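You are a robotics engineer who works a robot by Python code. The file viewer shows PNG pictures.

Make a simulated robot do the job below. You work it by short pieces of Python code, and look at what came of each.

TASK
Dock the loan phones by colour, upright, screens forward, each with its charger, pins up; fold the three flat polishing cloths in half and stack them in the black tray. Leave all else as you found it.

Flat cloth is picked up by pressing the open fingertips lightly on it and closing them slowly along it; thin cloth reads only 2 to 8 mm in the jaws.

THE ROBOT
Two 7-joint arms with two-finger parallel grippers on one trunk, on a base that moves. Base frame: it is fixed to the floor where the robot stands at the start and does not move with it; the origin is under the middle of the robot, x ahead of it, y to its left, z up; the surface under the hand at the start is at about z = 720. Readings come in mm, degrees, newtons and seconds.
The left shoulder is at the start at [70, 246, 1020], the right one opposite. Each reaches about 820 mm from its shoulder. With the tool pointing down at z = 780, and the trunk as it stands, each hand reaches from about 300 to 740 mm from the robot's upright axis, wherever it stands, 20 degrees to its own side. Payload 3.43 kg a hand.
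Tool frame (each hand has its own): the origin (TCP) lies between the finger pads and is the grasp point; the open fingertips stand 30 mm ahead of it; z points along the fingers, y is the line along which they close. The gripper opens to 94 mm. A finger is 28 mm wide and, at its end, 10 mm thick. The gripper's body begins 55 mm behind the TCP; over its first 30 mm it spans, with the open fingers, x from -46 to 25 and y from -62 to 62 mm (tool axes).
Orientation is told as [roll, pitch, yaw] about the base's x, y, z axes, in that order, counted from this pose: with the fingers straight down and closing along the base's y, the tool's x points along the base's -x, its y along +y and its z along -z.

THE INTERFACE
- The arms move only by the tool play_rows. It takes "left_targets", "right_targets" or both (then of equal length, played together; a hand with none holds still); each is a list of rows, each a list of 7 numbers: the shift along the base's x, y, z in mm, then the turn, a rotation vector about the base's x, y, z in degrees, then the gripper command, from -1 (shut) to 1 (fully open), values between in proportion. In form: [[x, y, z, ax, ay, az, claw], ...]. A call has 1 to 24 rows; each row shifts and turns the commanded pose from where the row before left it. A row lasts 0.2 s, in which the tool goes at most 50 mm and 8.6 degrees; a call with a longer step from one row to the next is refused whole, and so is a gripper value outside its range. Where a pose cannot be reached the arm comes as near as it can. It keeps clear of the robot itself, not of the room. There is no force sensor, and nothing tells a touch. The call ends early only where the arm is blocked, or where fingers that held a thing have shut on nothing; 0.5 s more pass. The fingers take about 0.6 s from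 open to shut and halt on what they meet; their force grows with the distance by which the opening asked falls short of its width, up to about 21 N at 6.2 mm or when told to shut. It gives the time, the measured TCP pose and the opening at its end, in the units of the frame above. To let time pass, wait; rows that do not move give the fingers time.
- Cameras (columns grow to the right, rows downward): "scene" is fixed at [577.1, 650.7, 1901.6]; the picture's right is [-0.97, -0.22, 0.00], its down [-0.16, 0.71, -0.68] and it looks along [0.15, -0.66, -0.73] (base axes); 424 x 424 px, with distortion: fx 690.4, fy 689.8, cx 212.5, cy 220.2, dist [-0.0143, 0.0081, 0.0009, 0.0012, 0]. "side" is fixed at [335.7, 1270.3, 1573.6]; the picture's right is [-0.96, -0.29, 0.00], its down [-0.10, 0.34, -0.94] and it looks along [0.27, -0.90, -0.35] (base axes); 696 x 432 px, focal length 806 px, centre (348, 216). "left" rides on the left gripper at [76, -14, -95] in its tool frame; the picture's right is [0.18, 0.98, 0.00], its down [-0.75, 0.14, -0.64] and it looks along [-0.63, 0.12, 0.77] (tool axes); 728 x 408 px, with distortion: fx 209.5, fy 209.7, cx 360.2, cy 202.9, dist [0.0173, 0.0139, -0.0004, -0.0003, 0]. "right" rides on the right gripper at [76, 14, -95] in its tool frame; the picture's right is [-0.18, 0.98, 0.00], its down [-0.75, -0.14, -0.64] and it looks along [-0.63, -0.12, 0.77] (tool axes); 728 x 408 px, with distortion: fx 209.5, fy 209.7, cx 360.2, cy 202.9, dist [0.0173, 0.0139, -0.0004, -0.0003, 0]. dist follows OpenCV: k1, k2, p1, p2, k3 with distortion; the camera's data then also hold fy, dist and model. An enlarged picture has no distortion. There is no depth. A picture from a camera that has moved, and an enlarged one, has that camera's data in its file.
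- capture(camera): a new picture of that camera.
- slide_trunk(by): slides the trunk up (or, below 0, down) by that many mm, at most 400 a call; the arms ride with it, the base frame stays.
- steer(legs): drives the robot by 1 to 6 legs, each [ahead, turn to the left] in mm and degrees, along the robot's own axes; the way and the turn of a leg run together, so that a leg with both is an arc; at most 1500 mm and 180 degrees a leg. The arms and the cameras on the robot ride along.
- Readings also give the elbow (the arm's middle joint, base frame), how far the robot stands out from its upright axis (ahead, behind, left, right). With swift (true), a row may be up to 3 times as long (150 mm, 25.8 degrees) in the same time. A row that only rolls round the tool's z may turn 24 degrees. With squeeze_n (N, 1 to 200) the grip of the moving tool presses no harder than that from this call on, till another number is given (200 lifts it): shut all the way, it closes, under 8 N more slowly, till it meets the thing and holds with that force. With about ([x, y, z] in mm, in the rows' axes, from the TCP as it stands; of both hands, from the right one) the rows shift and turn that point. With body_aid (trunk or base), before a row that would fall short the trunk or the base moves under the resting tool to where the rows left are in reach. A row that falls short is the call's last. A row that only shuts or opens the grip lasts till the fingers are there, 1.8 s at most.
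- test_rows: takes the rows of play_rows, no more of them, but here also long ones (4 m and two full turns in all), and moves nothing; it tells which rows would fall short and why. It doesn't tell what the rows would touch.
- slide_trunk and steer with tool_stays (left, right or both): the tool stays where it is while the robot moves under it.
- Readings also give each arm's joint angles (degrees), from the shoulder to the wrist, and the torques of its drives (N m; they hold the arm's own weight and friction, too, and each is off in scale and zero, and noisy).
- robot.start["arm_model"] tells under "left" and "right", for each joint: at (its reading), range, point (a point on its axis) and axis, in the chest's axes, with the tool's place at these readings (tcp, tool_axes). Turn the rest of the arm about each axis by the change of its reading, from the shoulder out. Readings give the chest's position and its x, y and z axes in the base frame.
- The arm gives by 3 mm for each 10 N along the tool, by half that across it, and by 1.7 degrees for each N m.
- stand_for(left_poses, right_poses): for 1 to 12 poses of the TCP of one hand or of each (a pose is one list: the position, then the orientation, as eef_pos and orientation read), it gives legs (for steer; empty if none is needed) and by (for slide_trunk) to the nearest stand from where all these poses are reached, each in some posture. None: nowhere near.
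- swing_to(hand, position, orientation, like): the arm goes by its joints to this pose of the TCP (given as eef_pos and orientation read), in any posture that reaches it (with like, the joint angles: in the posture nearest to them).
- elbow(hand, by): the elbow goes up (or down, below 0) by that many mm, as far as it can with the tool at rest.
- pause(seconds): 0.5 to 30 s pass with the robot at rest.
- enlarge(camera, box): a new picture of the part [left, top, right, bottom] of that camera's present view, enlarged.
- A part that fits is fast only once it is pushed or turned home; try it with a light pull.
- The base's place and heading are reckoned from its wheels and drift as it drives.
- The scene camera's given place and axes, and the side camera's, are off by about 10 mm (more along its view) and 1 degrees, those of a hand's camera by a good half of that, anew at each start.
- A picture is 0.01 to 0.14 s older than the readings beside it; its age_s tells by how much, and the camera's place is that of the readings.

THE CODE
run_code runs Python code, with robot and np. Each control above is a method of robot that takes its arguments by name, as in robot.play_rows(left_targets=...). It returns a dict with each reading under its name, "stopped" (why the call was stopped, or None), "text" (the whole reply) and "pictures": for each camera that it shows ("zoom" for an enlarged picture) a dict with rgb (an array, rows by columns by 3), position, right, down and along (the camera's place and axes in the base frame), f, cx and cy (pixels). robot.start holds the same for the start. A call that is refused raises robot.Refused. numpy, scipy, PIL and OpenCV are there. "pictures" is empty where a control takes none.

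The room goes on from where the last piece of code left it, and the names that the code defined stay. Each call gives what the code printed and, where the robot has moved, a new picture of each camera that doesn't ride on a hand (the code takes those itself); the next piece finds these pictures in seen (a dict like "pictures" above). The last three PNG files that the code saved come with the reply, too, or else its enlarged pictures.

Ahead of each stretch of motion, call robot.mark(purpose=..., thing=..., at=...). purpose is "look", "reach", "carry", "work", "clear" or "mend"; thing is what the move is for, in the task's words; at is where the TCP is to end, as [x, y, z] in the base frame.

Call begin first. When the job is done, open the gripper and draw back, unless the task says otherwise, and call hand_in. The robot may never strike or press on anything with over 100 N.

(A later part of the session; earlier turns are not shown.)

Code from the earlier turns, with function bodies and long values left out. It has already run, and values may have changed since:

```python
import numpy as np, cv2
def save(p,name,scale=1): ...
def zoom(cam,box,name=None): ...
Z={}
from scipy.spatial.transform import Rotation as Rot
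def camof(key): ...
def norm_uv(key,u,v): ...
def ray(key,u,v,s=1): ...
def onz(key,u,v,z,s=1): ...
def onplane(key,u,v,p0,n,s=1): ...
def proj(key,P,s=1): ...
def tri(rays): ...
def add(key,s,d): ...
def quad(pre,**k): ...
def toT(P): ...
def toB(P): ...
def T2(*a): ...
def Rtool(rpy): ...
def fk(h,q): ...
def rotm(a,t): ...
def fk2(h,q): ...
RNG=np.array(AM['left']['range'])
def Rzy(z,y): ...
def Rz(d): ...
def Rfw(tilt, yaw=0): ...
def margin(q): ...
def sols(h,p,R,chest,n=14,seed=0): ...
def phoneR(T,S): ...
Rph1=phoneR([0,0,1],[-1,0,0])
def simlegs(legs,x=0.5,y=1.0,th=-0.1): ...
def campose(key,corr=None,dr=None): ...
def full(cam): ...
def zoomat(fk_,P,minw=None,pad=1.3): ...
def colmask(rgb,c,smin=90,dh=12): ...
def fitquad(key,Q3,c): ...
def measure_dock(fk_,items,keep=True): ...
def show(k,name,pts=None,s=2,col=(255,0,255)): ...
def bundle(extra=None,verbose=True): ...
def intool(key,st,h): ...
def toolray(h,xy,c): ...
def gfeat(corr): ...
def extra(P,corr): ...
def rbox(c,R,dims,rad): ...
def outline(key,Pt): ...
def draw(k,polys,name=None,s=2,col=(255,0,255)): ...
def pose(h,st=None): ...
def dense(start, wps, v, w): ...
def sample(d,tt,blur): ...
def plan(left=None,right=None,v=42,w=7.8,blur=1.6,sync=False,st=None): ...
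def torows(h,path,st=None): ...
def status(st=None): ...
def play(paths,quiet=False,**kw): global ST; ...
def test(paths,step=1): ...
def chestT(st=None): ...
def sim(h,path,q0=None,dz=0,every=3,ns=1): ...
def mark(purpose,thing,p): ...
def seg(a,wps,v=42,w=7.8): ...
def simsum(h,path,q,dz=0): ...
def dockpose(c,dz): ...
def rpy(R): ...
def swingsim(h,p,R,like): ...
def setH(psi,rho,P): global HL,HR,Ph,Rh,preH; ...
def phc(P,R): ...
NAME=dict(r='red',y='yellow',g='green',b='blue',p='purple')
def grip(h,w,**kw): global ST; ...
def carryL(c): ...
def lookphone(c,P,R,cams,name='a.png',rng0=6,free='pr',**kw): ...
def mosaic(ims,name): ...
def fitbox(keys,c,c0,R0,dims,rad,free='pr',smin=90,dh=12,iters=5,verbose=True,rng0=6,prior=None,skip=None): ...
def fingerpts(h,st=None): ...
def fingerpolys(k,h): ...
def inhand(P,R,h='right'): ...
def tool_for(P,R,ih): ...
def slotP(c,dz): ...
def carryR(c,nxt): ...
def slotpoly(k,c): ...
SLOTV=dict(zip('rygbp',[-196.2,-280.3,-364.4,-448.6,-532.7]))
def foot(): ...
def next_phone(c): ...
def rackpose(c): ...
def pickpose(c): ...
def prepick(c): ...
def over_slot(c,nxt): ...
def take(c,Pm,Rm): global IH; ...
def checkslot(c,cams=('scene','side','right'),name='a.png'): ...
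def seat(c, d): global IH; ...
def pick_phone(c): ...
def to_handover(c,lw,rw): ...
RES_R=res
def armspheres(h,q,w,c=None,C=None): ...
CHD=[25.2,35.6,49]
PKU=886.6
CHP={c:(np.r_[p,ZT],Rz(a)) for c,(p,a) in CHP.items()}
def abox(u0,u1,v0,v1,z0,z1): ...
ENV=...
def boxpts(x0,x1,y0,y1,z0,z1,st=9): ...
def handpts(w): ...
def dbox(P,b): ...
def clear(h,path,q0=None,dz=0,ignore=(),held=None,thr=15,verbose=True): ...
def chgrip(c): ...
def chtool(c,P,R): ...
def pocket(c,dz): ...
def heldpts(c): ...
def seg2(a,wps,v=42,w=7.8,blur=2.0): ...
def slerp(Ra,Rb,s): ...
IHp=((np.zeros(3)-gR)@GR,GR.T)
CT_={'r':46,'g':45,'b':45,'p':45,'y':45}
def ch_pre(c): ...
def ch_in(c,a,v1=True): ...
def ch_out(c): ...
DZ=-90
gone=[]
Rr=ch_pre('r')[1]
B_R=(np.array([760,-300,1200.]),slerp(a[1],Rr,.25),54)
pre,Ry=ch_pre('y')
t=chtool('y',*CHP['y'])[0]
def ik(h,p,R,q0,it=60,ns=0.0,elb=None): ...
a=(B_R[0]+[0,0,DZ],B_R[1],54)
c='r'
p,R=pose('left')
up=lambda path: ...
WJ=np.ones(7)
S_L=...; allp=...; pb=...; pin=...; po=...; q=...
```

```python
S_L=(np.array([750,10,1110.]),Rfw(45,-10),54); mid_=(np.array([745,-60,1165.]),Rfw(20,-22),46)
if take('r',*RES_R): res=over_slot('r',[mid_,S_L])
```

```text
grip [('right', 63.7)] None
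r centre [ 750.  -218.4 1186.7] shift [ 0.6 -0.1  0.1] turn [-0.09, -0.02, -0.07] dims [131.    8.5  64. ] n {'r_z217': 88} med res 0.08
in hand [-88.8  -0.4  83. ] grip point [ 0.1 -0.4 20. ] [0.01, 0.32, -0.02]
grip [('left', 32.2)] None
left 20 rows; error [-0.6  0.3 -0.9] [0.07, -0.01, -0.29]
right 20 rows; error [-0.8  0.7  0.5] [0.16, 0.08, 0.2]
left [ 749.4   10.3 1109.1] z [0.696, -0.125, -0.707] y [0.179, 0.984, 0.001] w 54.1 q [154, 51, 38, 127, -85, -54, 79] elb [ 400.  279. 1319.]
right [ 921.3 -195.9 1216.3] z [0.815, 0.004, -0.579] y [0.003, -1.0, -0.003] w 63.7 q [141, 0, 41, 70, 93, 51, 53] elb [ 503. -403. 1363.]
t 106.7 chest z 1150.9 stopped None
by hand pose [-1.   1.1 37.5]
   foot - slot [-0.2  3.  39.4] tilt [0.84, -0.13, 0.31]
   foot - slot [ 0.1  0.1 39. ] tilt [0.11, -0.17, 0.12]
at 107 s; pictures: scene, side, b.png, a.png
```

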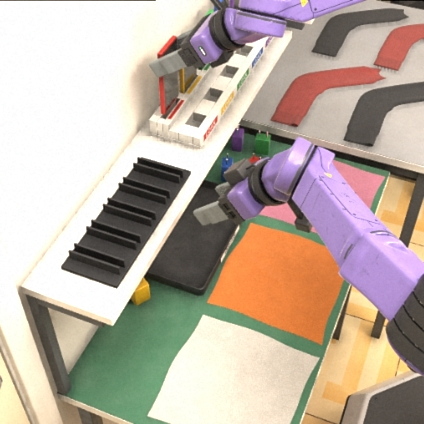

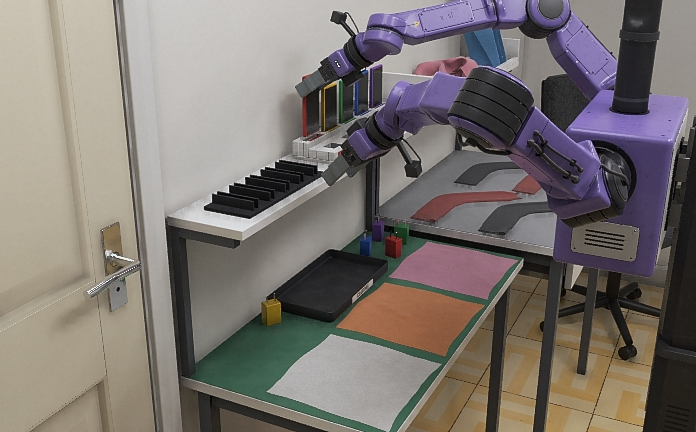

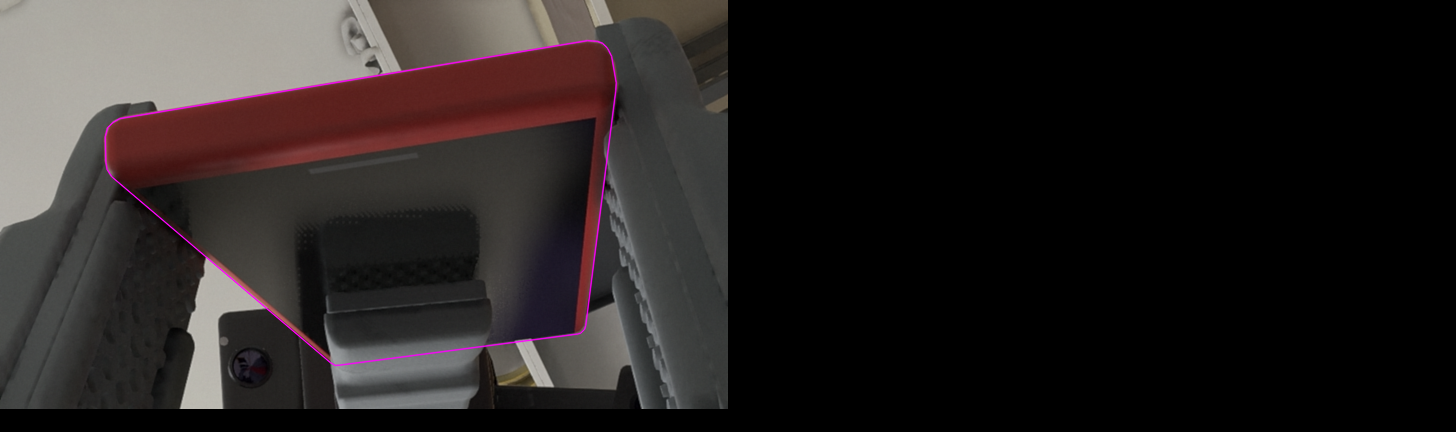

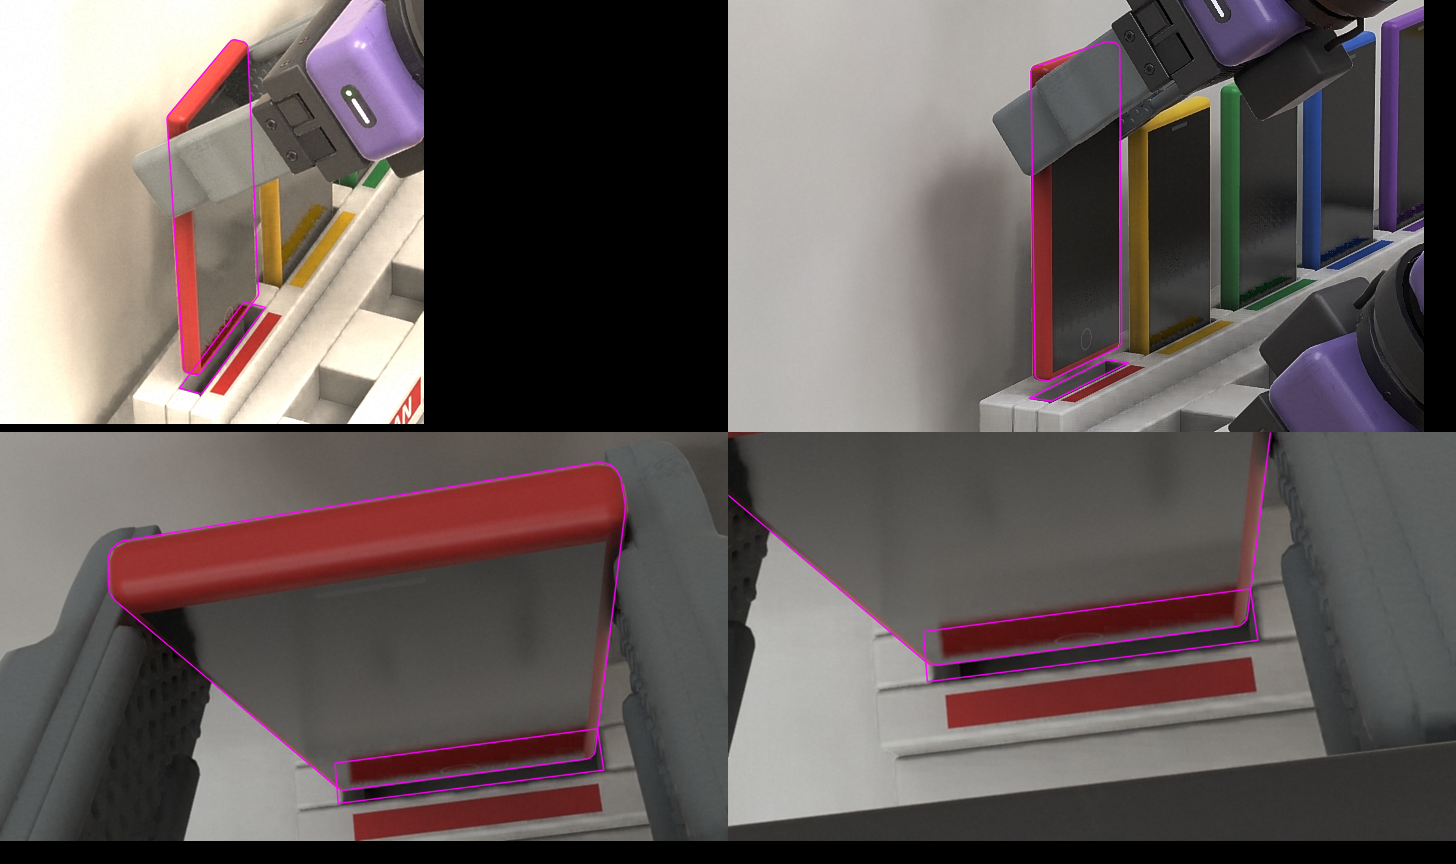

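```python
ok=seat('r',[0.0,0.4,39.1])
if ok:
    p,R=pose('right'); B_R=(np.array([755,-300,1200.]),slerp(R,ch_pre('r')[1],.25),54)
    pa=plan(right=[(p-55*R[:,2],R,71,25),B_R],blur=2.0)
    play(pa)
    mark('reach','red and yellow chargers',ch_pre('r')[0])
    ST=robot.slide_trunk(by=-90); status()
    k=zoomat(full('side'),toB([slotP('r',0),slotP('p',140),pocket('r',0)]),pad=1.3); save(Z[k],'b.png',2)
    pa=plan(left=[([780,ch_pre('y')[0][1]+50,870],slerp(pose('left')[1],Ry,.8),54),(*ch_pre('y'),54,30)],right=ch_in('r',pose('right'),False),sync=True,blur=2.0)
    clear('left',pa['left'],thr=25); clear('right',pa['right'],thr=25); test(pa)
```

```text
by hand pose [-0.1 -0.3  0.3]
   foot - slot [1.  0.2 0.4] tilt [0.52, -0.33, 0.3]
   foot - slot [1.3 0.  0.7] tilt [0.31, -0.8, 0.33]
grip [('right', 70.6)] None
right 9 rows; error [0.1 0.5 0. ] [0.2, 0.06, 0.26]
left [ 749.4   10.3 1109.2] z [0.696, -0.125, -0.707] y [0.179, 0.984, 0.001] w 54.1 q [154, 51, 38, 127, -85, -54, 79] elb [ 400.  279. 1319.]
right [ 755.1 -299.5 1200. ] z [0.743, 0.243, -0.623] y [0.329, -0.944, 0.025] w 54.5 q [162, 41, 43, 121, 81, 49, 45] elb [ 401. -601. 1364.]
t 111.8 chest z 1151.5 stopped None
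left [ 749.3   10.1 1020.4] z [0.696, -0.125, -0.707] y [0.179, 0.984, 0.001] w 54.1 q [154, 51, 38, 127, -85, -54, 79] elb [ 400.  279. 1230.]
right [ 754.6 -299.7 1110.2] z [0.744, 0.242, -0.623] y [0.328, -0.944, 0.025] w 54.5 q [162, 41, 43, 121, 81, 49, 45] elb [ 401. -601. 1274.]
t 113.6 chest z 1061.0 stopped None
  left 14 rows; min [ 103.   39.   38.   83. -103.  -55.   12.] max [154.  64.  50. 127. -76. -17.  79.] dq 8.0 err 0.0
     close: [('piny', 'hand', 22, 13), ('chy', 'hand', 23, 13)]
  right 14 rows; min [  98.   41.   41.   68.   77.   47. -106.] max [162.  82.  57. 126. 133.  68.  45.] dq 19.0 err 0.0
     close: [('brR', 'wrist', 12, 13), ('pinr', 'hand', 19, 12), ('shelf', 'hand', 22, 2), ('chr', 'hand', 23, 13), ('brR', 'fore', 24, 13), ('shelf', 'wrist', 24, 12)]
every row is in reach
at 114 s; pictures: scene, side, a.png, b.png
```

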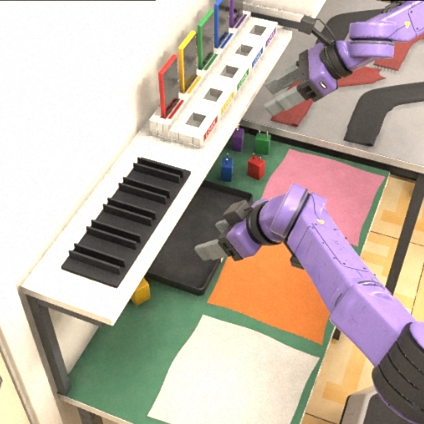

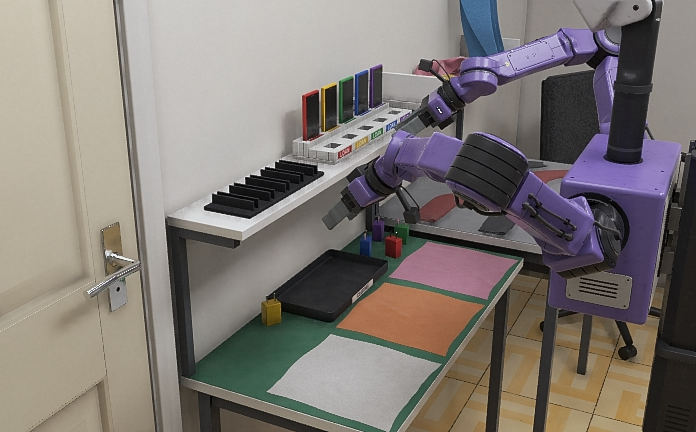

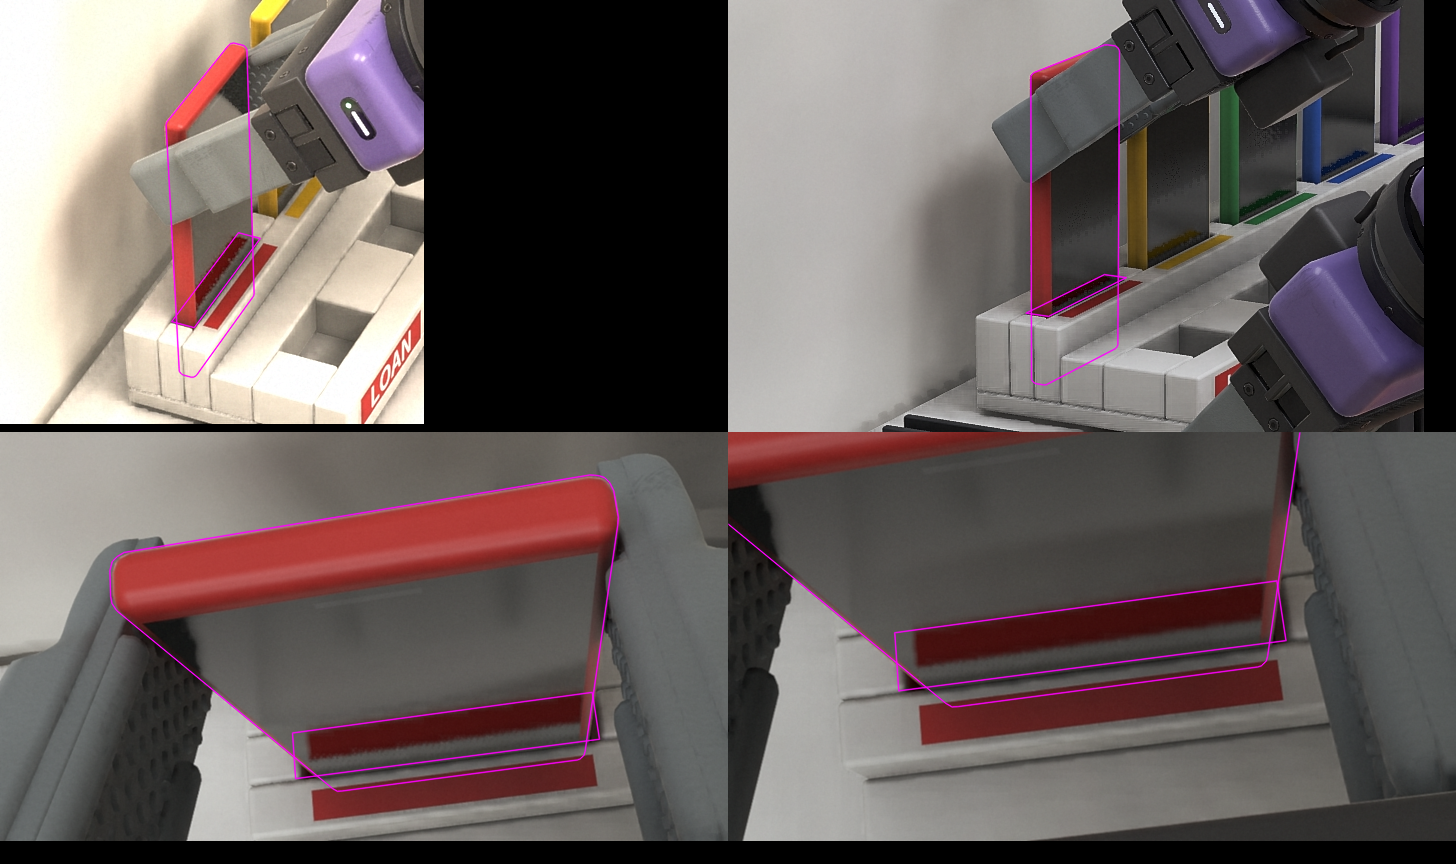

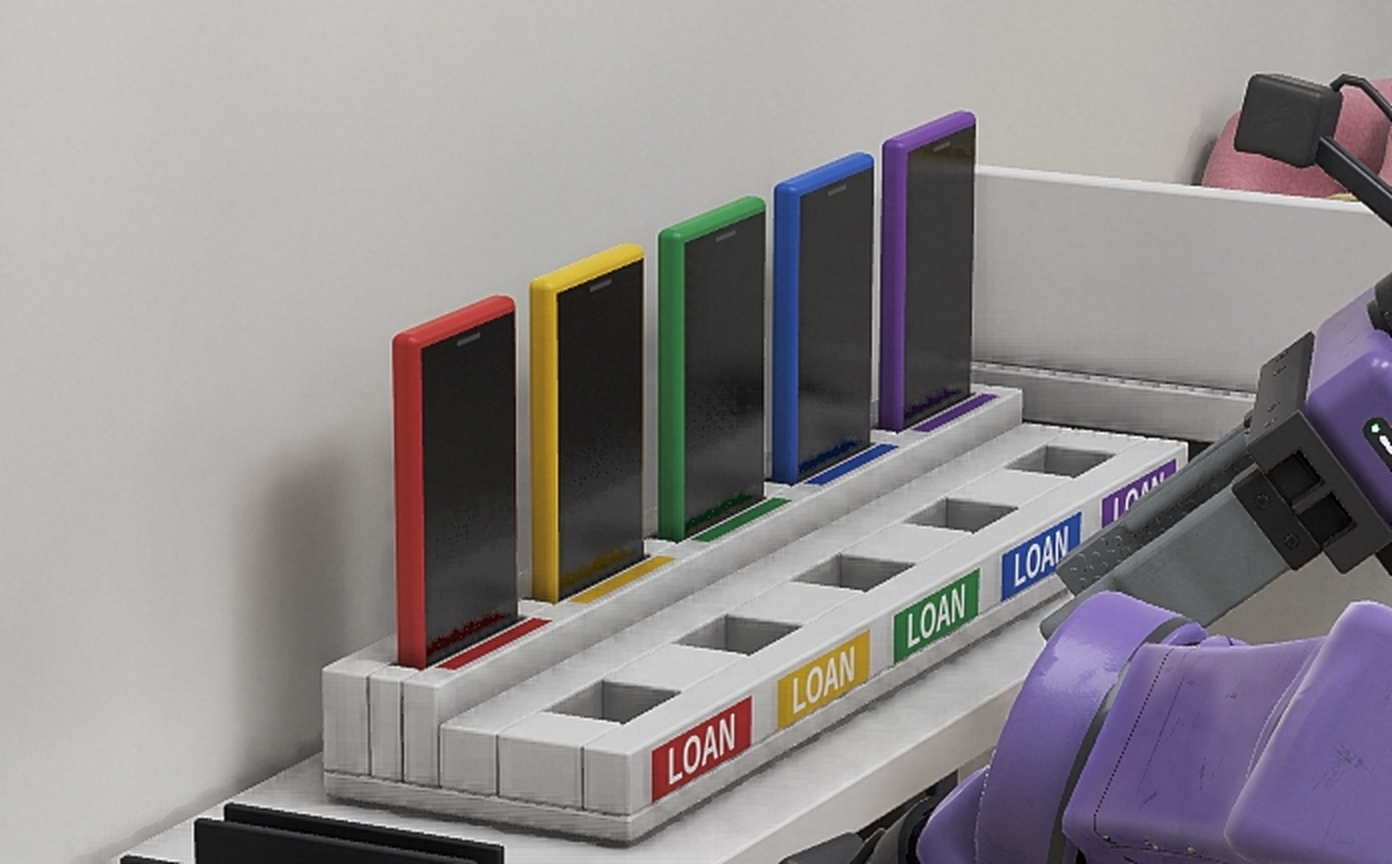

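```python
mark('reach','red and yellow chargers',chtool('r',*CHP['r'])[0])
play(pa)
def chc(P,R): return P+R@[0,0,24.5]
def lookch(c,P,R,cams,name='a.png',rng0=4,prior=[3,3,3,2,2,2,.001,.001,.001],smin=80,extra_poly=None,skip=None,dh=12):
    ks=[zoomat(full(cam),toB(rbox(chc(P,R),R,CHD,2)),pad=1.9) for cam in cams]
    f=fitbox(ks,c,chc(P,R),R,CHD,2,rng0=rng0,prior=prior,smin=smin,skip=skip,dh=dh)
    if f is None: f=(chc(P,R),R,CHD)
    ims=[draw(k,[outline(k,rbox(*f,2))]+([proj(k,toB(extra_poly))] if extra_poly is not None else []),None,1) for k in ks]
    if name: mosaic(ims,name)
    return f[0]-f[1]@[0,0,24.5],f[1],ims
ry=lookch('y',*CHP['y'],['left'],None,prior=[3,3,1,.01,.01,1,.001,.001,.001]); rr=lookch('r',*CHP['r'],['right'],None,prior=[3,3,1,.01,.01,1,.001,.001,.001]); mosaic(ry[2]+rr[2],'a.png')
save(Z[full('left')],'b.png',1.5); save(Z[full('right')],'c.png',1.5)
```

```text
left 14 rows; error [-0.4 -0.5 -1. ] [0.05, 0.08, 0.34]
right 14 rows; error [-0.1  0.6 -1. ] [-0.02, -0.07, 0.07]
left [902.8  11.5 803.7] z [0.596, -0.379, -0.708] y [0.537, 0.844, 0.0] w 54.1 q [106, 36, 45, 83, -73, -15, 12] elb [ 536.  224. 1108.]
right [ 838.3 -501.4  806.8] z [0.161, 0.636, -0.755] y [0.97, -0.244, 0.001] w 54.5 q [104, 52, 47, 68, 141, 66, -110] elb [ 502. -641. 1087.]
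t 116.9 chest z 1060.5 stopped None
y centre [941.3 -13.2 743.2] shift [-0.6 -0.3  1. ] turn [0.0, -0.0, 0.22] dims [25.2 35.6 49. ] n {'l_z235': 92} med res 0.14
r centre [ 847.1 -460.1  742.9] shift [-1.8  0.6  0.7] turn [-0.0, 0.0, 0.43] dims [25.2 35.6 49. ] n {'r_z237': 110} med res 0.15
at 117 s; pictures: scene, side, a.png, b.png, c.png
```

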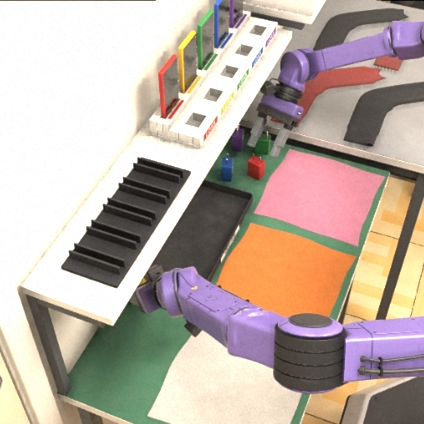

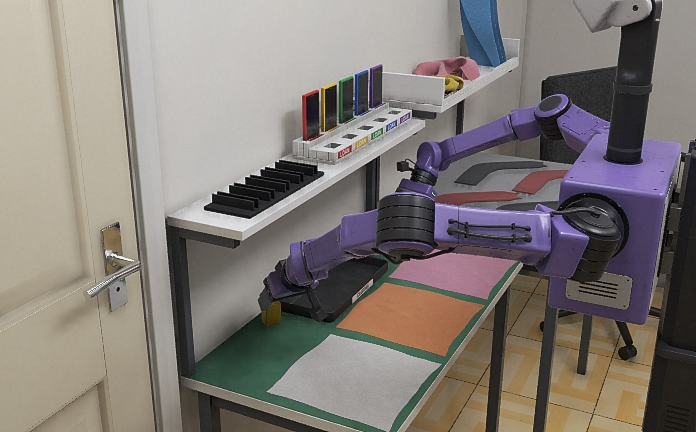

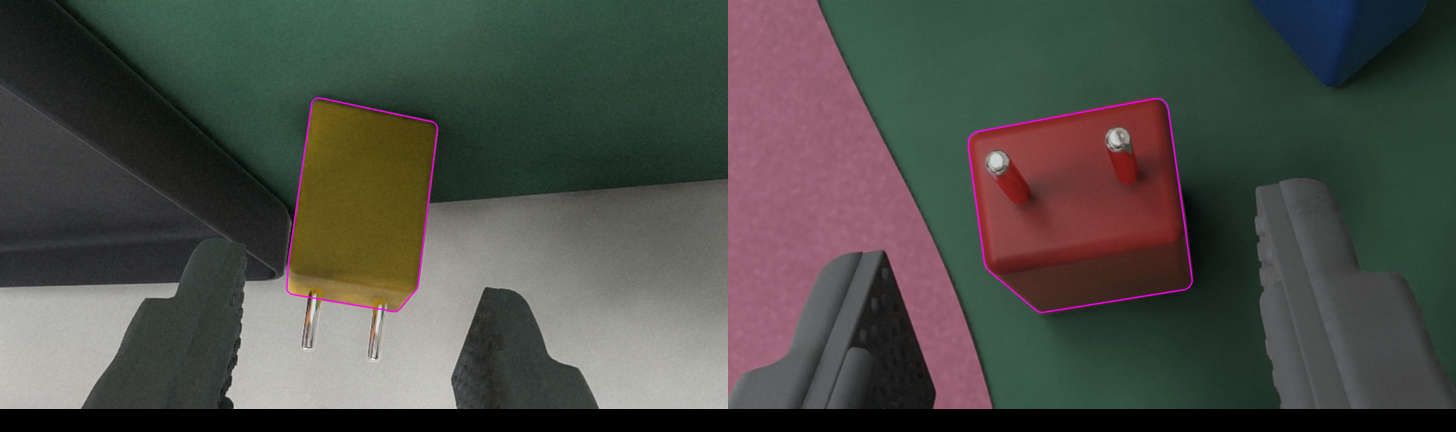

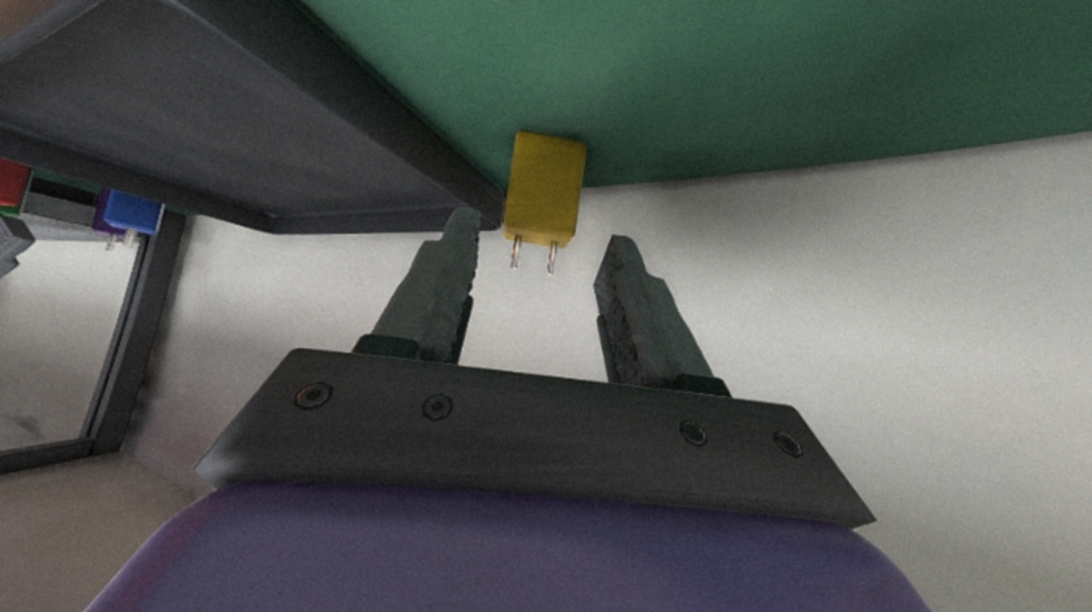

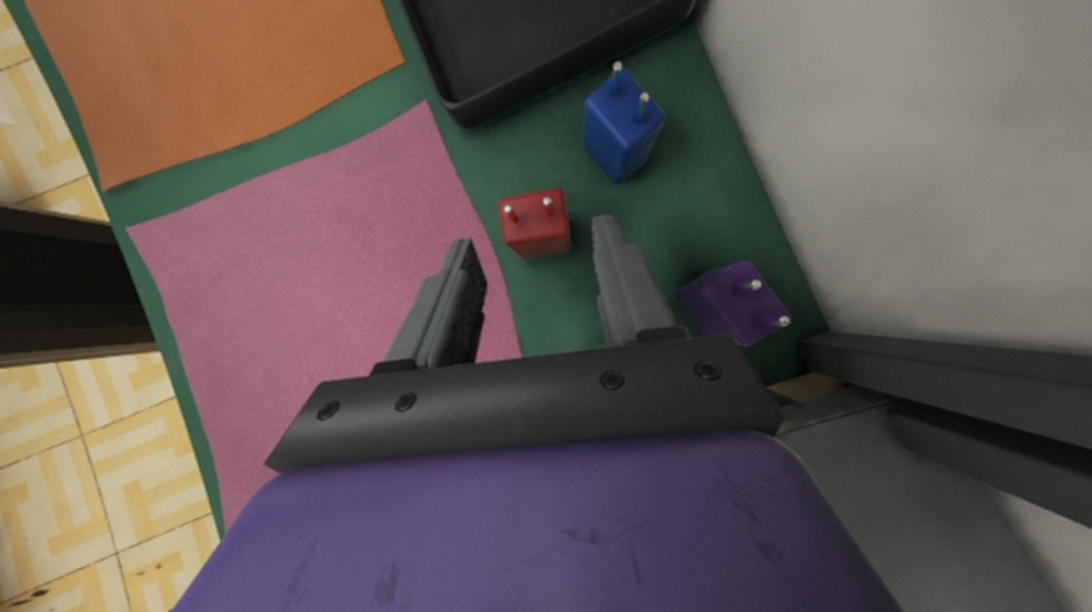

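```python
CHP['y']=(ry[0],ry[1]); CHP['r']=(rr[0],rr[1])
ty=chtool('y',*CHP['y']); tr=chtool('r',*CHP['r'])
mark('reach','red and yellow chargers',tr[0])
play(plan(left=[(*ty,48,18)],right=[(*tr,48,18)],sync=True))
grip(['left','right'],0)
ry=lookch('y',*CHP['y'],['left'],None,prior=[2,2,.5,.5,.5,1,.001,.001,.001]); rr=lookch('r',*CHP['r'],['right'],None,prior=[2,2,.5,.5,.5,1,.001,.001,.001]); mosaic(ry[2]+rr[2],'a.png')
IC={'left':inhand(ry[0],ry[1],'left'),'right':inhand(rr[0],rr[1],'right')}
for h,c in (('left','y'),('right','r')):
    g_,G_=chgrip(c); print(h,IC[h][0],'nominal',-g_@G_,np.degrees(Rot.from_matrix(IC[h][1]@G_).as_rotvec()))
```

```text
left 5 rows; error [-0.1  0.2  0.3] [-0.29, 0.07, -0.06]
right 5 rows; error [ 0.2 -0.4  0.3] [-0.11, -0.05, 0.05]
left [929.9  -5.8 773.4] z [0.595, -0.385, -0.706] y [0.539, 0.842, -0.005] w 47.1 q [96, 32, 53, 71, -67, -17, 3] elb [ 554.  202. 1068.]
right [ 844.3 -472.7  774. ] z [0.156, 0.636, -0.756] y [0.971, -0.237, 0.001] w 47.6 q [98, 48, 49, 67, 143, 61, -109] elb [ 518. -626. 1071.]
t 118.4 chest z 1060.5 stopped None
grip [('left', 35.2), ('right', 35.2)] None
y centre [941.7 -12.7 743.3] shift [0.5 0.5 0.1] turn [-0.02, 0.01, 0.08] dims [25.2 35.6 49. ] n {'l_z241': 74} med res 0.1
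r centre [ 846.2 -460.1  743. ] shift [-0.9  0.   0.1] turn [-0.29, 0.08, 0.09] dims [25.2 35.6 49. ] n {'r_z243': 77} med res 0.17
left [29.3  0.6 48.2] nominal [29.  0. 48.] [-0.4  0.1  0. ]
right [-26.8  -1.4  50.1] nominal [-26.9   0.   49.9] [ 0.1 -0.2 -0. ]
at 119 s; pictures: scene, side, a.png
```

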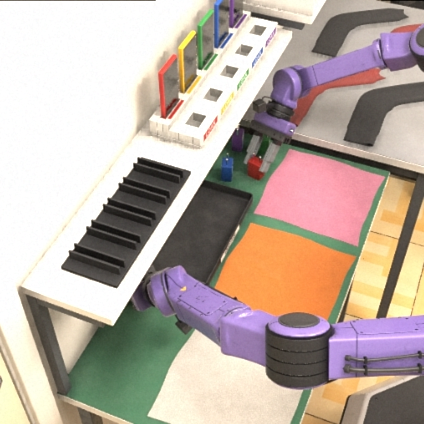

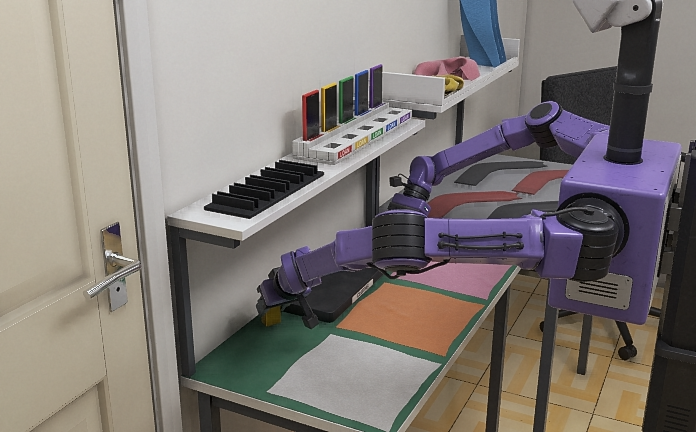

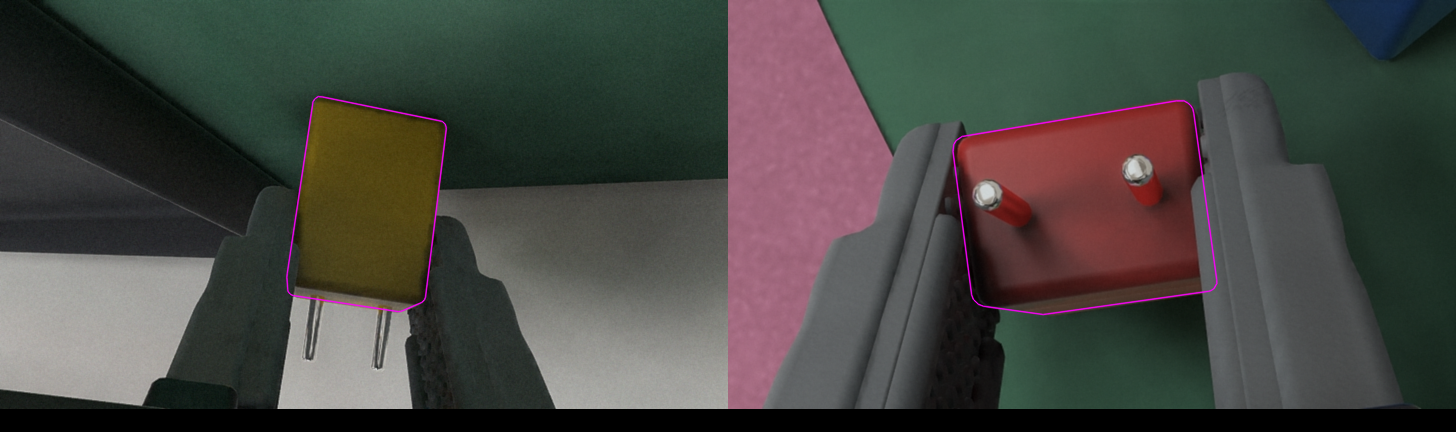

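```python
rr=lookch('r',rr[0],rr[1],['right'],None,prior=[2,2,.5,.5,.5,1,.001,.001,.001]); print(inhand(rr[0],rr[1],'right')[0])
for h in IC: IC[h][0][1]=0
def ch_out(c,h):
    t,R=pose(h); e,E=tool_for(pocket(c,25),np.eye(3),IC[h]); side=c in 'rg'
    v=np.array([742,t[1]*.9+.1*e[1],t[2]+(60 if side else 110)]) if c!='y' else np.array([755,t[1]+20,t[2]+110])
    return [(t+[-4,0,22 if side else 38],R,0,16),(v,slerp(R,E,.1),0),(np.array([762,t[1]*.25+.75*e[1],1135]),slerp(R,E,.85),0),(e+[-30,0,22],E,0),(e,E,0,12)]
wl=ch_out('y','left'); wr=ch_out('r','right')
W_R=(np.array([735,-470,900.]),slerp(wr[0][1],wr[-1][1],.4),0)
pa=plan(left=wl,right=[wr[0],(np.array([750,-465,830.]),slerp(wr[0][1],wr[-1][1],.1),0,22),(*W_R,14)],blur=2.0)
clear('left',pa['left'],thr=25,ignore=['chy','piny'],held=heldpts('y')); clear('right',pa['right'],thr=25,ignore=['chr','pinr'],held=heldpts('r')); test(pa)
```

```text
r centre [ 846.3 -460.2  743. ] shift [ 0.1 -0.1  0. ] turn [-0.15, 0.07, 0.03] dims [25.2 35.6 49. ] n {'r_z245': 79} med res 0.12
[-26.9  -1.3  50. ]
  left 23 rows; min [  96.  -13.   29.   46. -111.  -84.    3.] max [144.  55.  71. 126. -56.  -6.  94.] dq 20.0 err 0.0
     close: [('table', 'held', 6, 0), ('dockF', 'held', 6, 22), ('wall', 'hand', 19, 0), ('dockB', 'held', 23, 22), ('shelf', 'hand', 23, 12), ('shelf', 'wrist', 24, 3), ('trayL', 'hand', 25, 0)]
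  right 23 rows; min [  97.   48.   49.   66.   87.   51. -109.] max [123.  87.  57. 119. 143.  62. -32.] dq 9.0 err 0.0
     close: [('table', 'held', 5, 0), ('ping', 'hand', 13, 0), ('brR', 'wrist', 22, 2), ('chg', 'hand', 23, 0)]
every row is in reach
at 119 s; pictures: scene, side, 392_zoom.png
```

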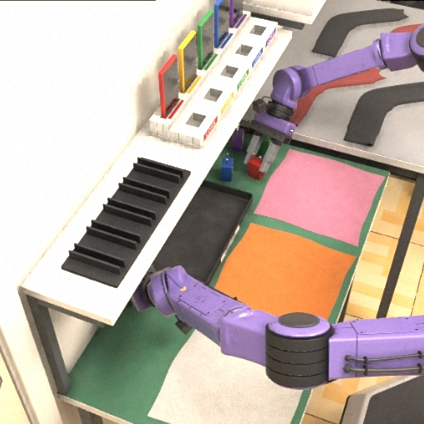

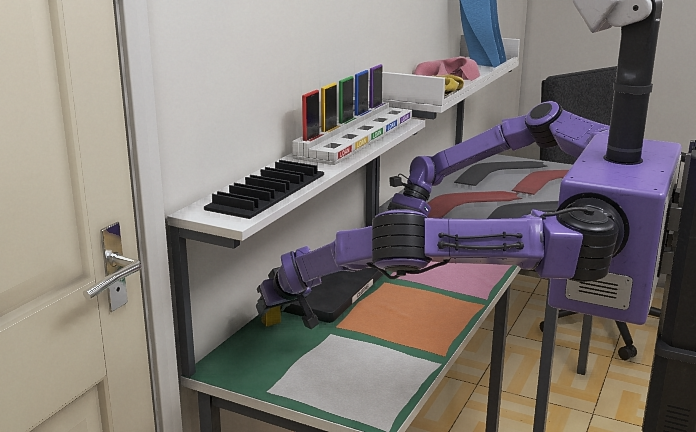

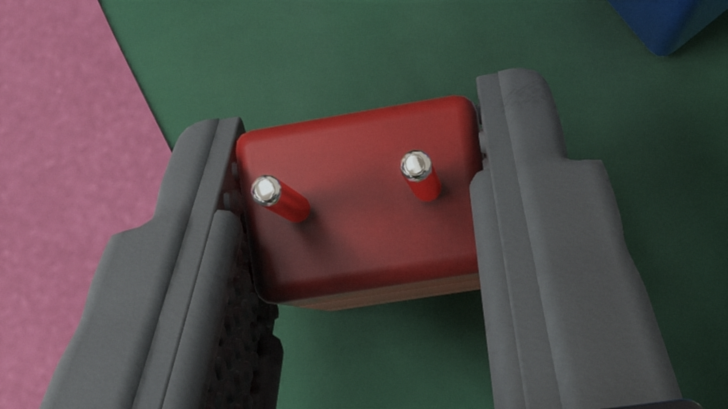

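```python
wl[1]=(wl[1][0]+[0,-25,0],slerp(wl[0][1],wl[-1][1],.75),0); wl[2]=(wl[2][0],wl[-1][1],0)
pa=plan(left=wl,right=[wr[0],(np.array([750,-465,830.]),slerp(wr[0][1],wr[-1][1],.1),0,22),(*W_R,14)],blur=2.0)
clear('left',pa['left'],thr=25,ignore=['chy','piny'],held=heldpts('y'))
mark('carry','yellow charger',wl[-1][0])
play(pa)
for k in ('chy','piny','chr','pinr'): ENV.pop(k)
def pkpoly(c): return np.array([[PKU+a*13.75,SLOTV[c]+b*19.25,1077.4] for a,b in((-1,-1),(-1,1),(1,1),(1,-1))])
def checkpk(c,h,cams=None,name='a.png'):
    p,Q=pose(h); Pe=p+Q@IC[h][0]; Re=Q@IC[h][1]; print('by hand pose',Pe-pocket(c,0),np.degrees(Rot.from_matrix(Re).as_rotvec()))
    ks=[zoomat(full(cam),toB(np.vstack([rbox(chc(Pe,Re),Re,CHD,2),pkpoly(c)])),pad=1.6) for cam in cams or ('scene','side',h)]; out=None
    for kk_ in ([k for k in ks if camof(k)!=h],ks):
        f=fitbox(kk_,c,chc(Pe,Re),Re,CHD,2,rng0=2.5,prior=[2,2,2,.7,.7,.7,.001,.001,.001],smin=80,verbose=False)
        if f is not None: out=f; print('   foot - pocket',f[0]-f[1]@[0,0,24.5]-pocket(c,0),np.degrees(Rot.from_matrix(f[1]).as_rotvec()))
    out=out or (chc(Pe,Re),Re,CHD)
    mosaic([draw(k,[outline(k,rbox(*out,2)),proj(k,toB(pkpoly(c)))],None,1) for k in ks],name)
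    return out[0]-out[1]@[0,0,24.5]-pocket(c,0)
d=checkpk('y','left')
```

```text
left 23 rows; min [ 96. -18.   1.  46. -78. -75.   3.] max [170.  33.  55. 126. -12.  25.  80.] dq 31.0 err 54.3
     close: [('table', 'held', 5, 0), ('dockF', 'held', 6, 22), ('wall', 'hand', 19, 0), ('dockB', 'held', 23, 22), ('trayL', 'hand', 25, 0)]
left 23 rows; error [ 0.3 -0.3 -0.2] [-0.02, -0.1, -0.41]
right 23 rows; error [-0.2 -0.5  0.2] [0.19, -0.21, -0.04]
left [ 873.4 -280.3 1137.8] z [0.709, -0.011, -0.705] y [0.011, 1.0, -0.005] w 35.2 q [127, -13, 69, 46, -58, -82, 82] elb [ 526.  -23. 1217.]
right [ 734.8 -470.5  900.2] z [0.462, 0.471, -0.751] y [0.715, -0.699, 0.001] w 35.2 q [153, 85, 22, 120, 91, 50, -32] elb [ 351. -714. 1082.]
t 124.7 chest z 1060.7 stopped None
by hand pose [ 0.4 -0.4 24.8] [-0.  -0.1 -0.4]
   foot - pocket [ 1.2 -0.2 23.9] [-0.   0.  -0.4]
   foot - pocket [ 1.   0.3 24.2] [-0.1 -0.  -0.4]
at 125 s; pictures: scene, side, a.png
```

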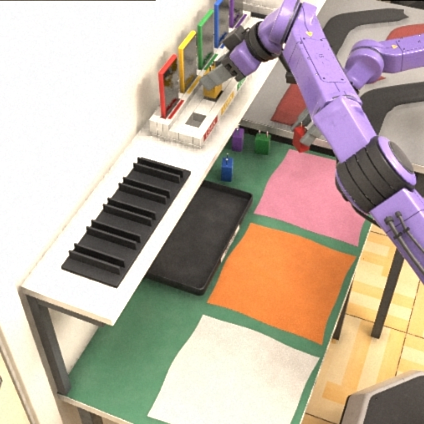

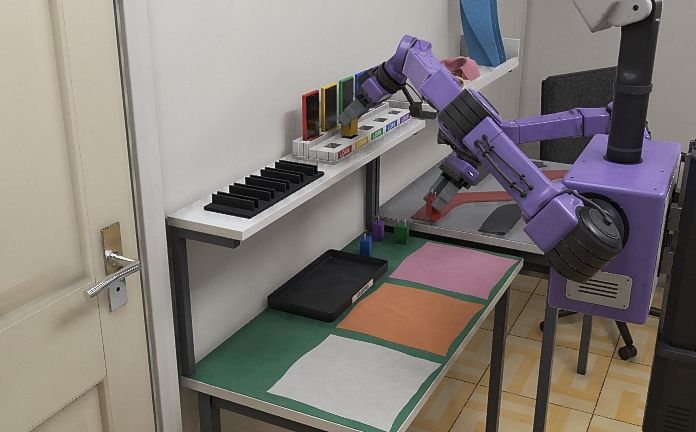

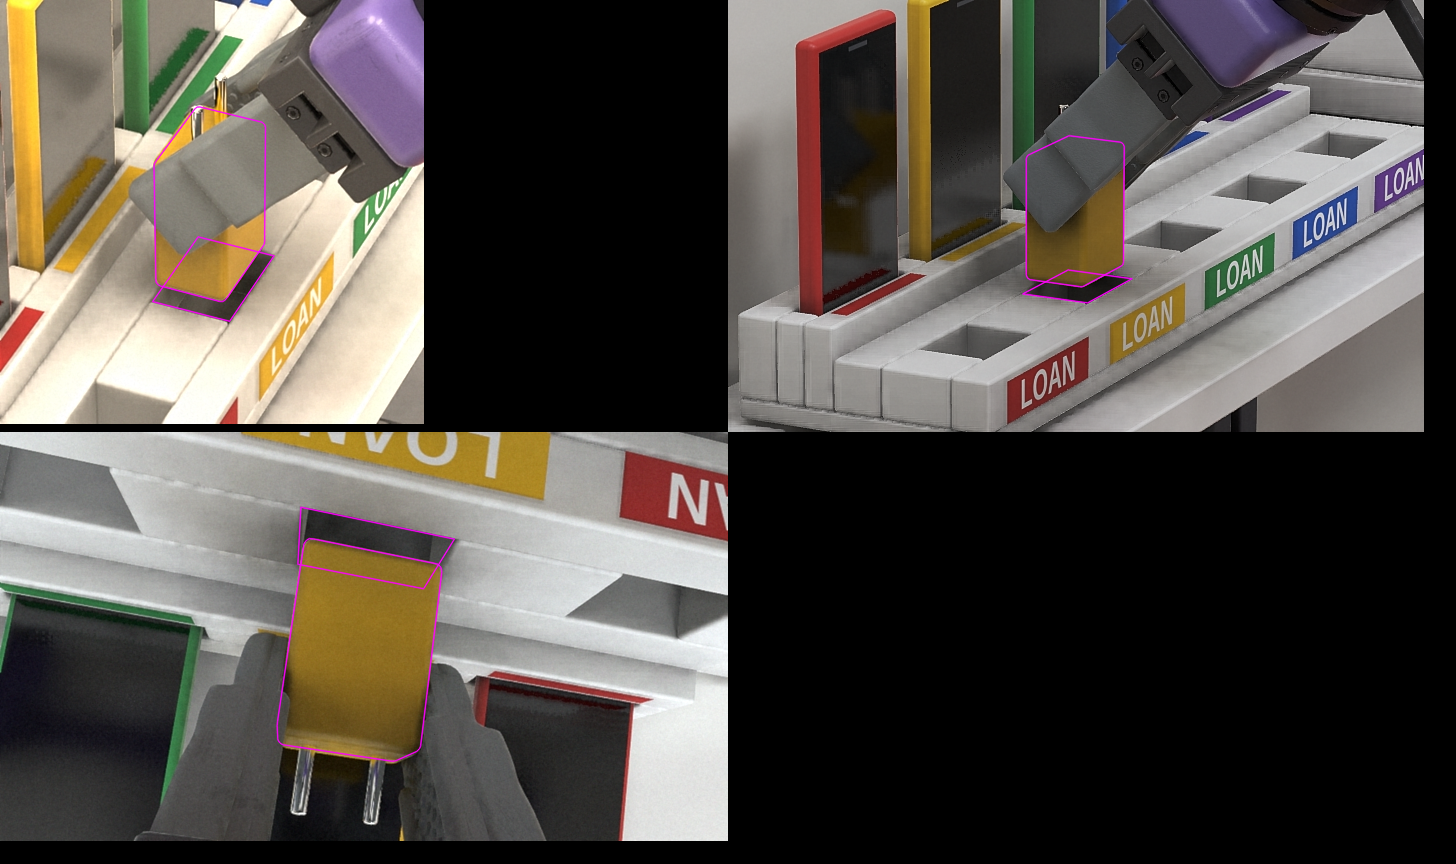

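```python
def setch(c,h,d):
    p,Q=pose(h); d=np.array(d,float); IC[h]=((pocket(c,0)+d-p)@Q,IC[h][1]); t=p-d+[0,0,0.5]
    mark('carry',NAME[c]+' charger',t)
    if not play(plan(**{h:[(p+[-d[0],-d[1],-max(1,d[2]-22)],Q,0,2.5),(t+[0,0,14],Q,0,5),(t,Q,0,8)]}),quiet=True): return False
    e=checkpk(c,h)
    if abs(e[2])>2.2: print('not seated'); return False
    p,Q=pose(h); mark('clear',NAME[c]+' charger',p-50*Q[:,2]); grip(h,48)
    ENV['d'+c]=(pocket(c,24.5),np.eye(3),np.array([12.6,17.8,24.5])); ENV['dp'+c]=(pocket(c,58),np.eye(3),np.array([2,11.5,9.5])); return True
ok=setch('y','left',[1.05,0.1,24.1])
def Rcl(h,phi):
    f=np.radians(phi); z=np.array([np.sin(f),0,-np.cos(f)]); x=np.array([0,1.,0])*(1 if h=='left' else -1); return np.array([x,np.cross(z,x),z]).T
p,R=pose('left'); SL2=(np.array([680,140,900.]),Rcl('left',0),50)
wl=[(p-50*R[:,2],R,48,25),(np.array([755,-150,1160.]),slerp(R,SL2[1],.1),50),(np.array([700,60,1020.]),slerp(R,SL2[1],.6),50),SL2]
q_,Q_=pose('right'); e,E=tool_for(pocket('r',25),np.eye(3),IC['right'])
wr=[(None,None,0,-4),(np.array([755,-340,1135.]),slerp(Q_,E,.8),0),(e+[-45,-10,22],E,0),(e,E,0,14)]
pa=plan(left=wl,right=wr,blur=2.0); clear('left',pa['left'],thr=25); clear('right',pa['right'],thr=25,held=heldpts('r'))
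print('hands apart',[round(float(np.linalg.norm(a[0]-b[0]))) for a,b in zip(pa['left'],pa['right'])]); test(pa)
```

```text
by hand pose [0.4 0.4 0.3] [-0.  -0.1 -0.4]
   foot - pocket [ 0.8 -0.   1. ] [-0.  -0.1 -0.4]
   foot - pocket [0.5 0.7 1.3] [-0.1 -0.1 -0.4]
grip [('left', 48.3)] None
  left 20 rows; min [ 112.  -12.   66.   51.  -60. -107.  -16.] max [139.  72.  78. 118. -46. -79.  90.] dq 11.0 err 0.0
     close: [('dy', 'hand', 5, 0), ('dockF', 'hand', 10, 0), ('dpy', 'hand', 12, 1)]
  right 20 rows; min [130.  11.  22.  70.  71.  50. -32.] max [153.  86.  70. 125.  91.  86.  38.] dq 13.0 err 0.0
     close: [('dockF', 'held', 6, 19), ('dockB', 'held', 23, 19)]
hands apart [319, 323, 332, 347, 359, 356, 342, 328, 324, 330, 346, 362, 372, 376, 383, 401, 425, 446, 455, 456]
every row is in reach
at 127 s; pictures: scene, side, a.png
```

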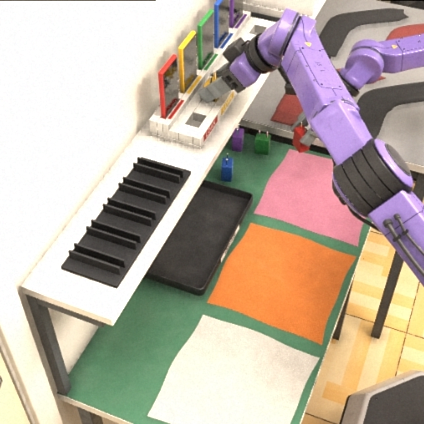

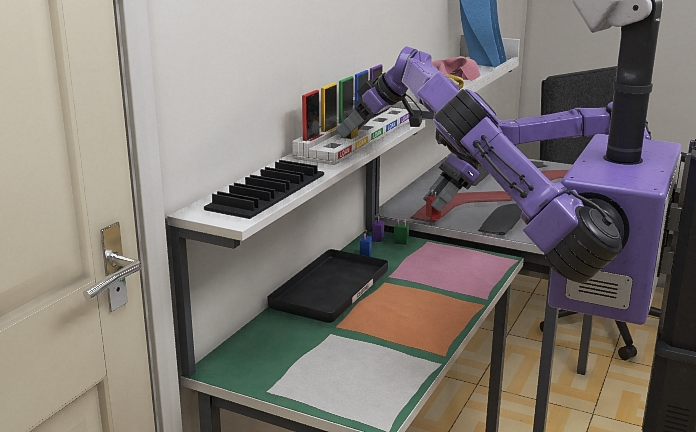

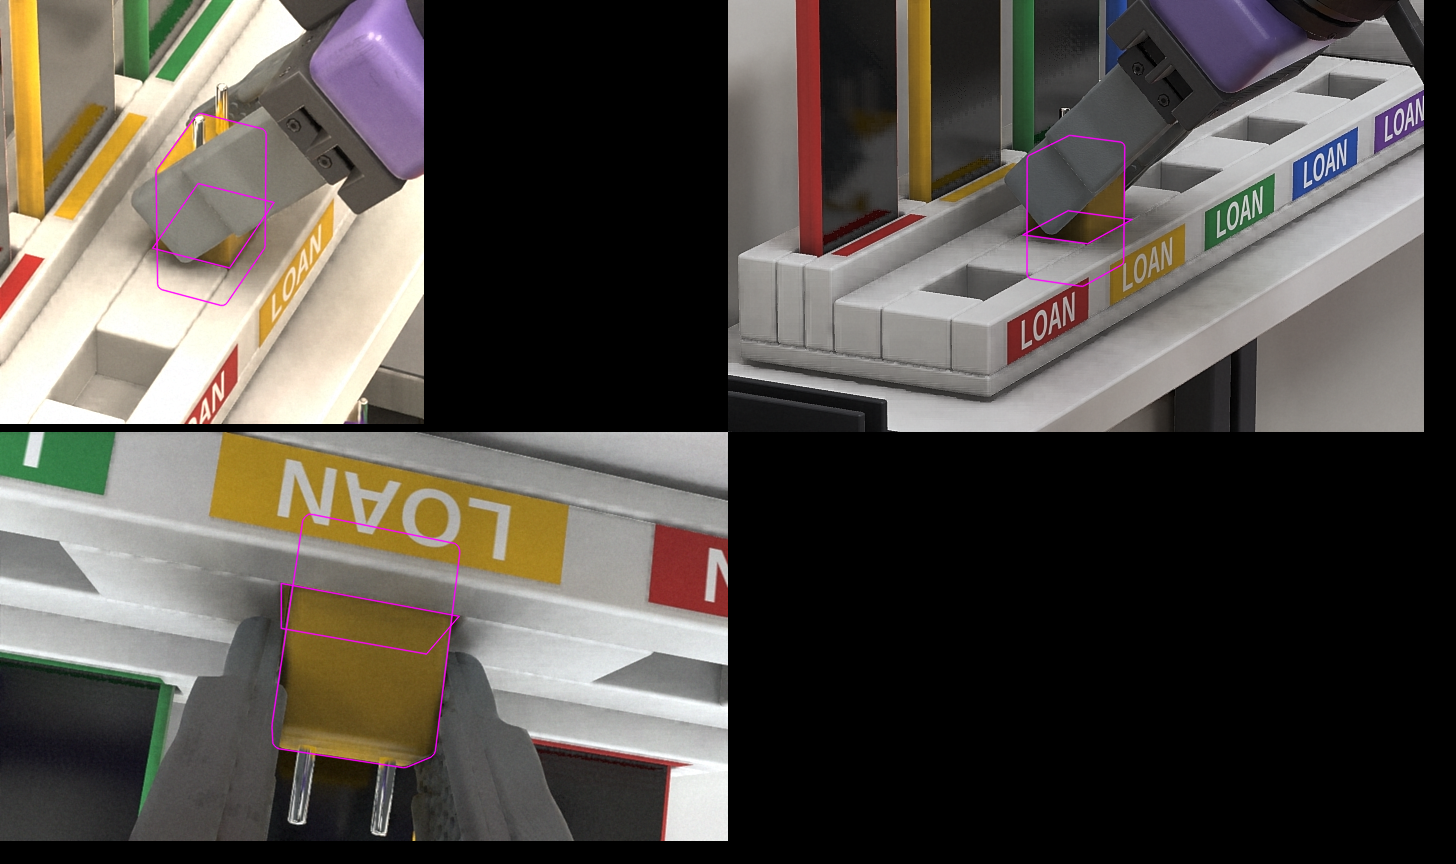

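```python
mark('carry','red charger',e)
if play(pa): d=checkpk('r','right')
```

```text
left 20 rows; error [-0.3  0.  -0.3] [0.2, -0.5, -0.16]
right 20 rows; error [-0.1  0.3  0. ] [0.09, -0.0, 0.28]
left [679.7 140.  899.7] z [0.009, 0.003, -1.0] y [1.0, -0.003, 0.009] w 48.3 q [118, 71, 64, 114, -49, -105, -17] elb [ 403.  332. 1105.]
right [ 873.7 -195.9 1138.7] z [0.659, 0.003, -0.752] y [0.004, -1.0, -0.001] w 35.2 q [137, 8, 59, 70, 86, 76, 36] elb [ 515. -437. 1261.]
t 131.4 chest z 1060.3 stopped None
by hand pose [-0.1  0.5 25. ] [ 0.1 -0.   0.3]
   foot - pocket [ 1.   0.6 24.6] [0.1 0.1 0.4]
   foot - pocket [ 0.6  0.8 24.6] [ 0.3 -0.3  0.2]
at 131 s; pictures: scene, side, a.png
```

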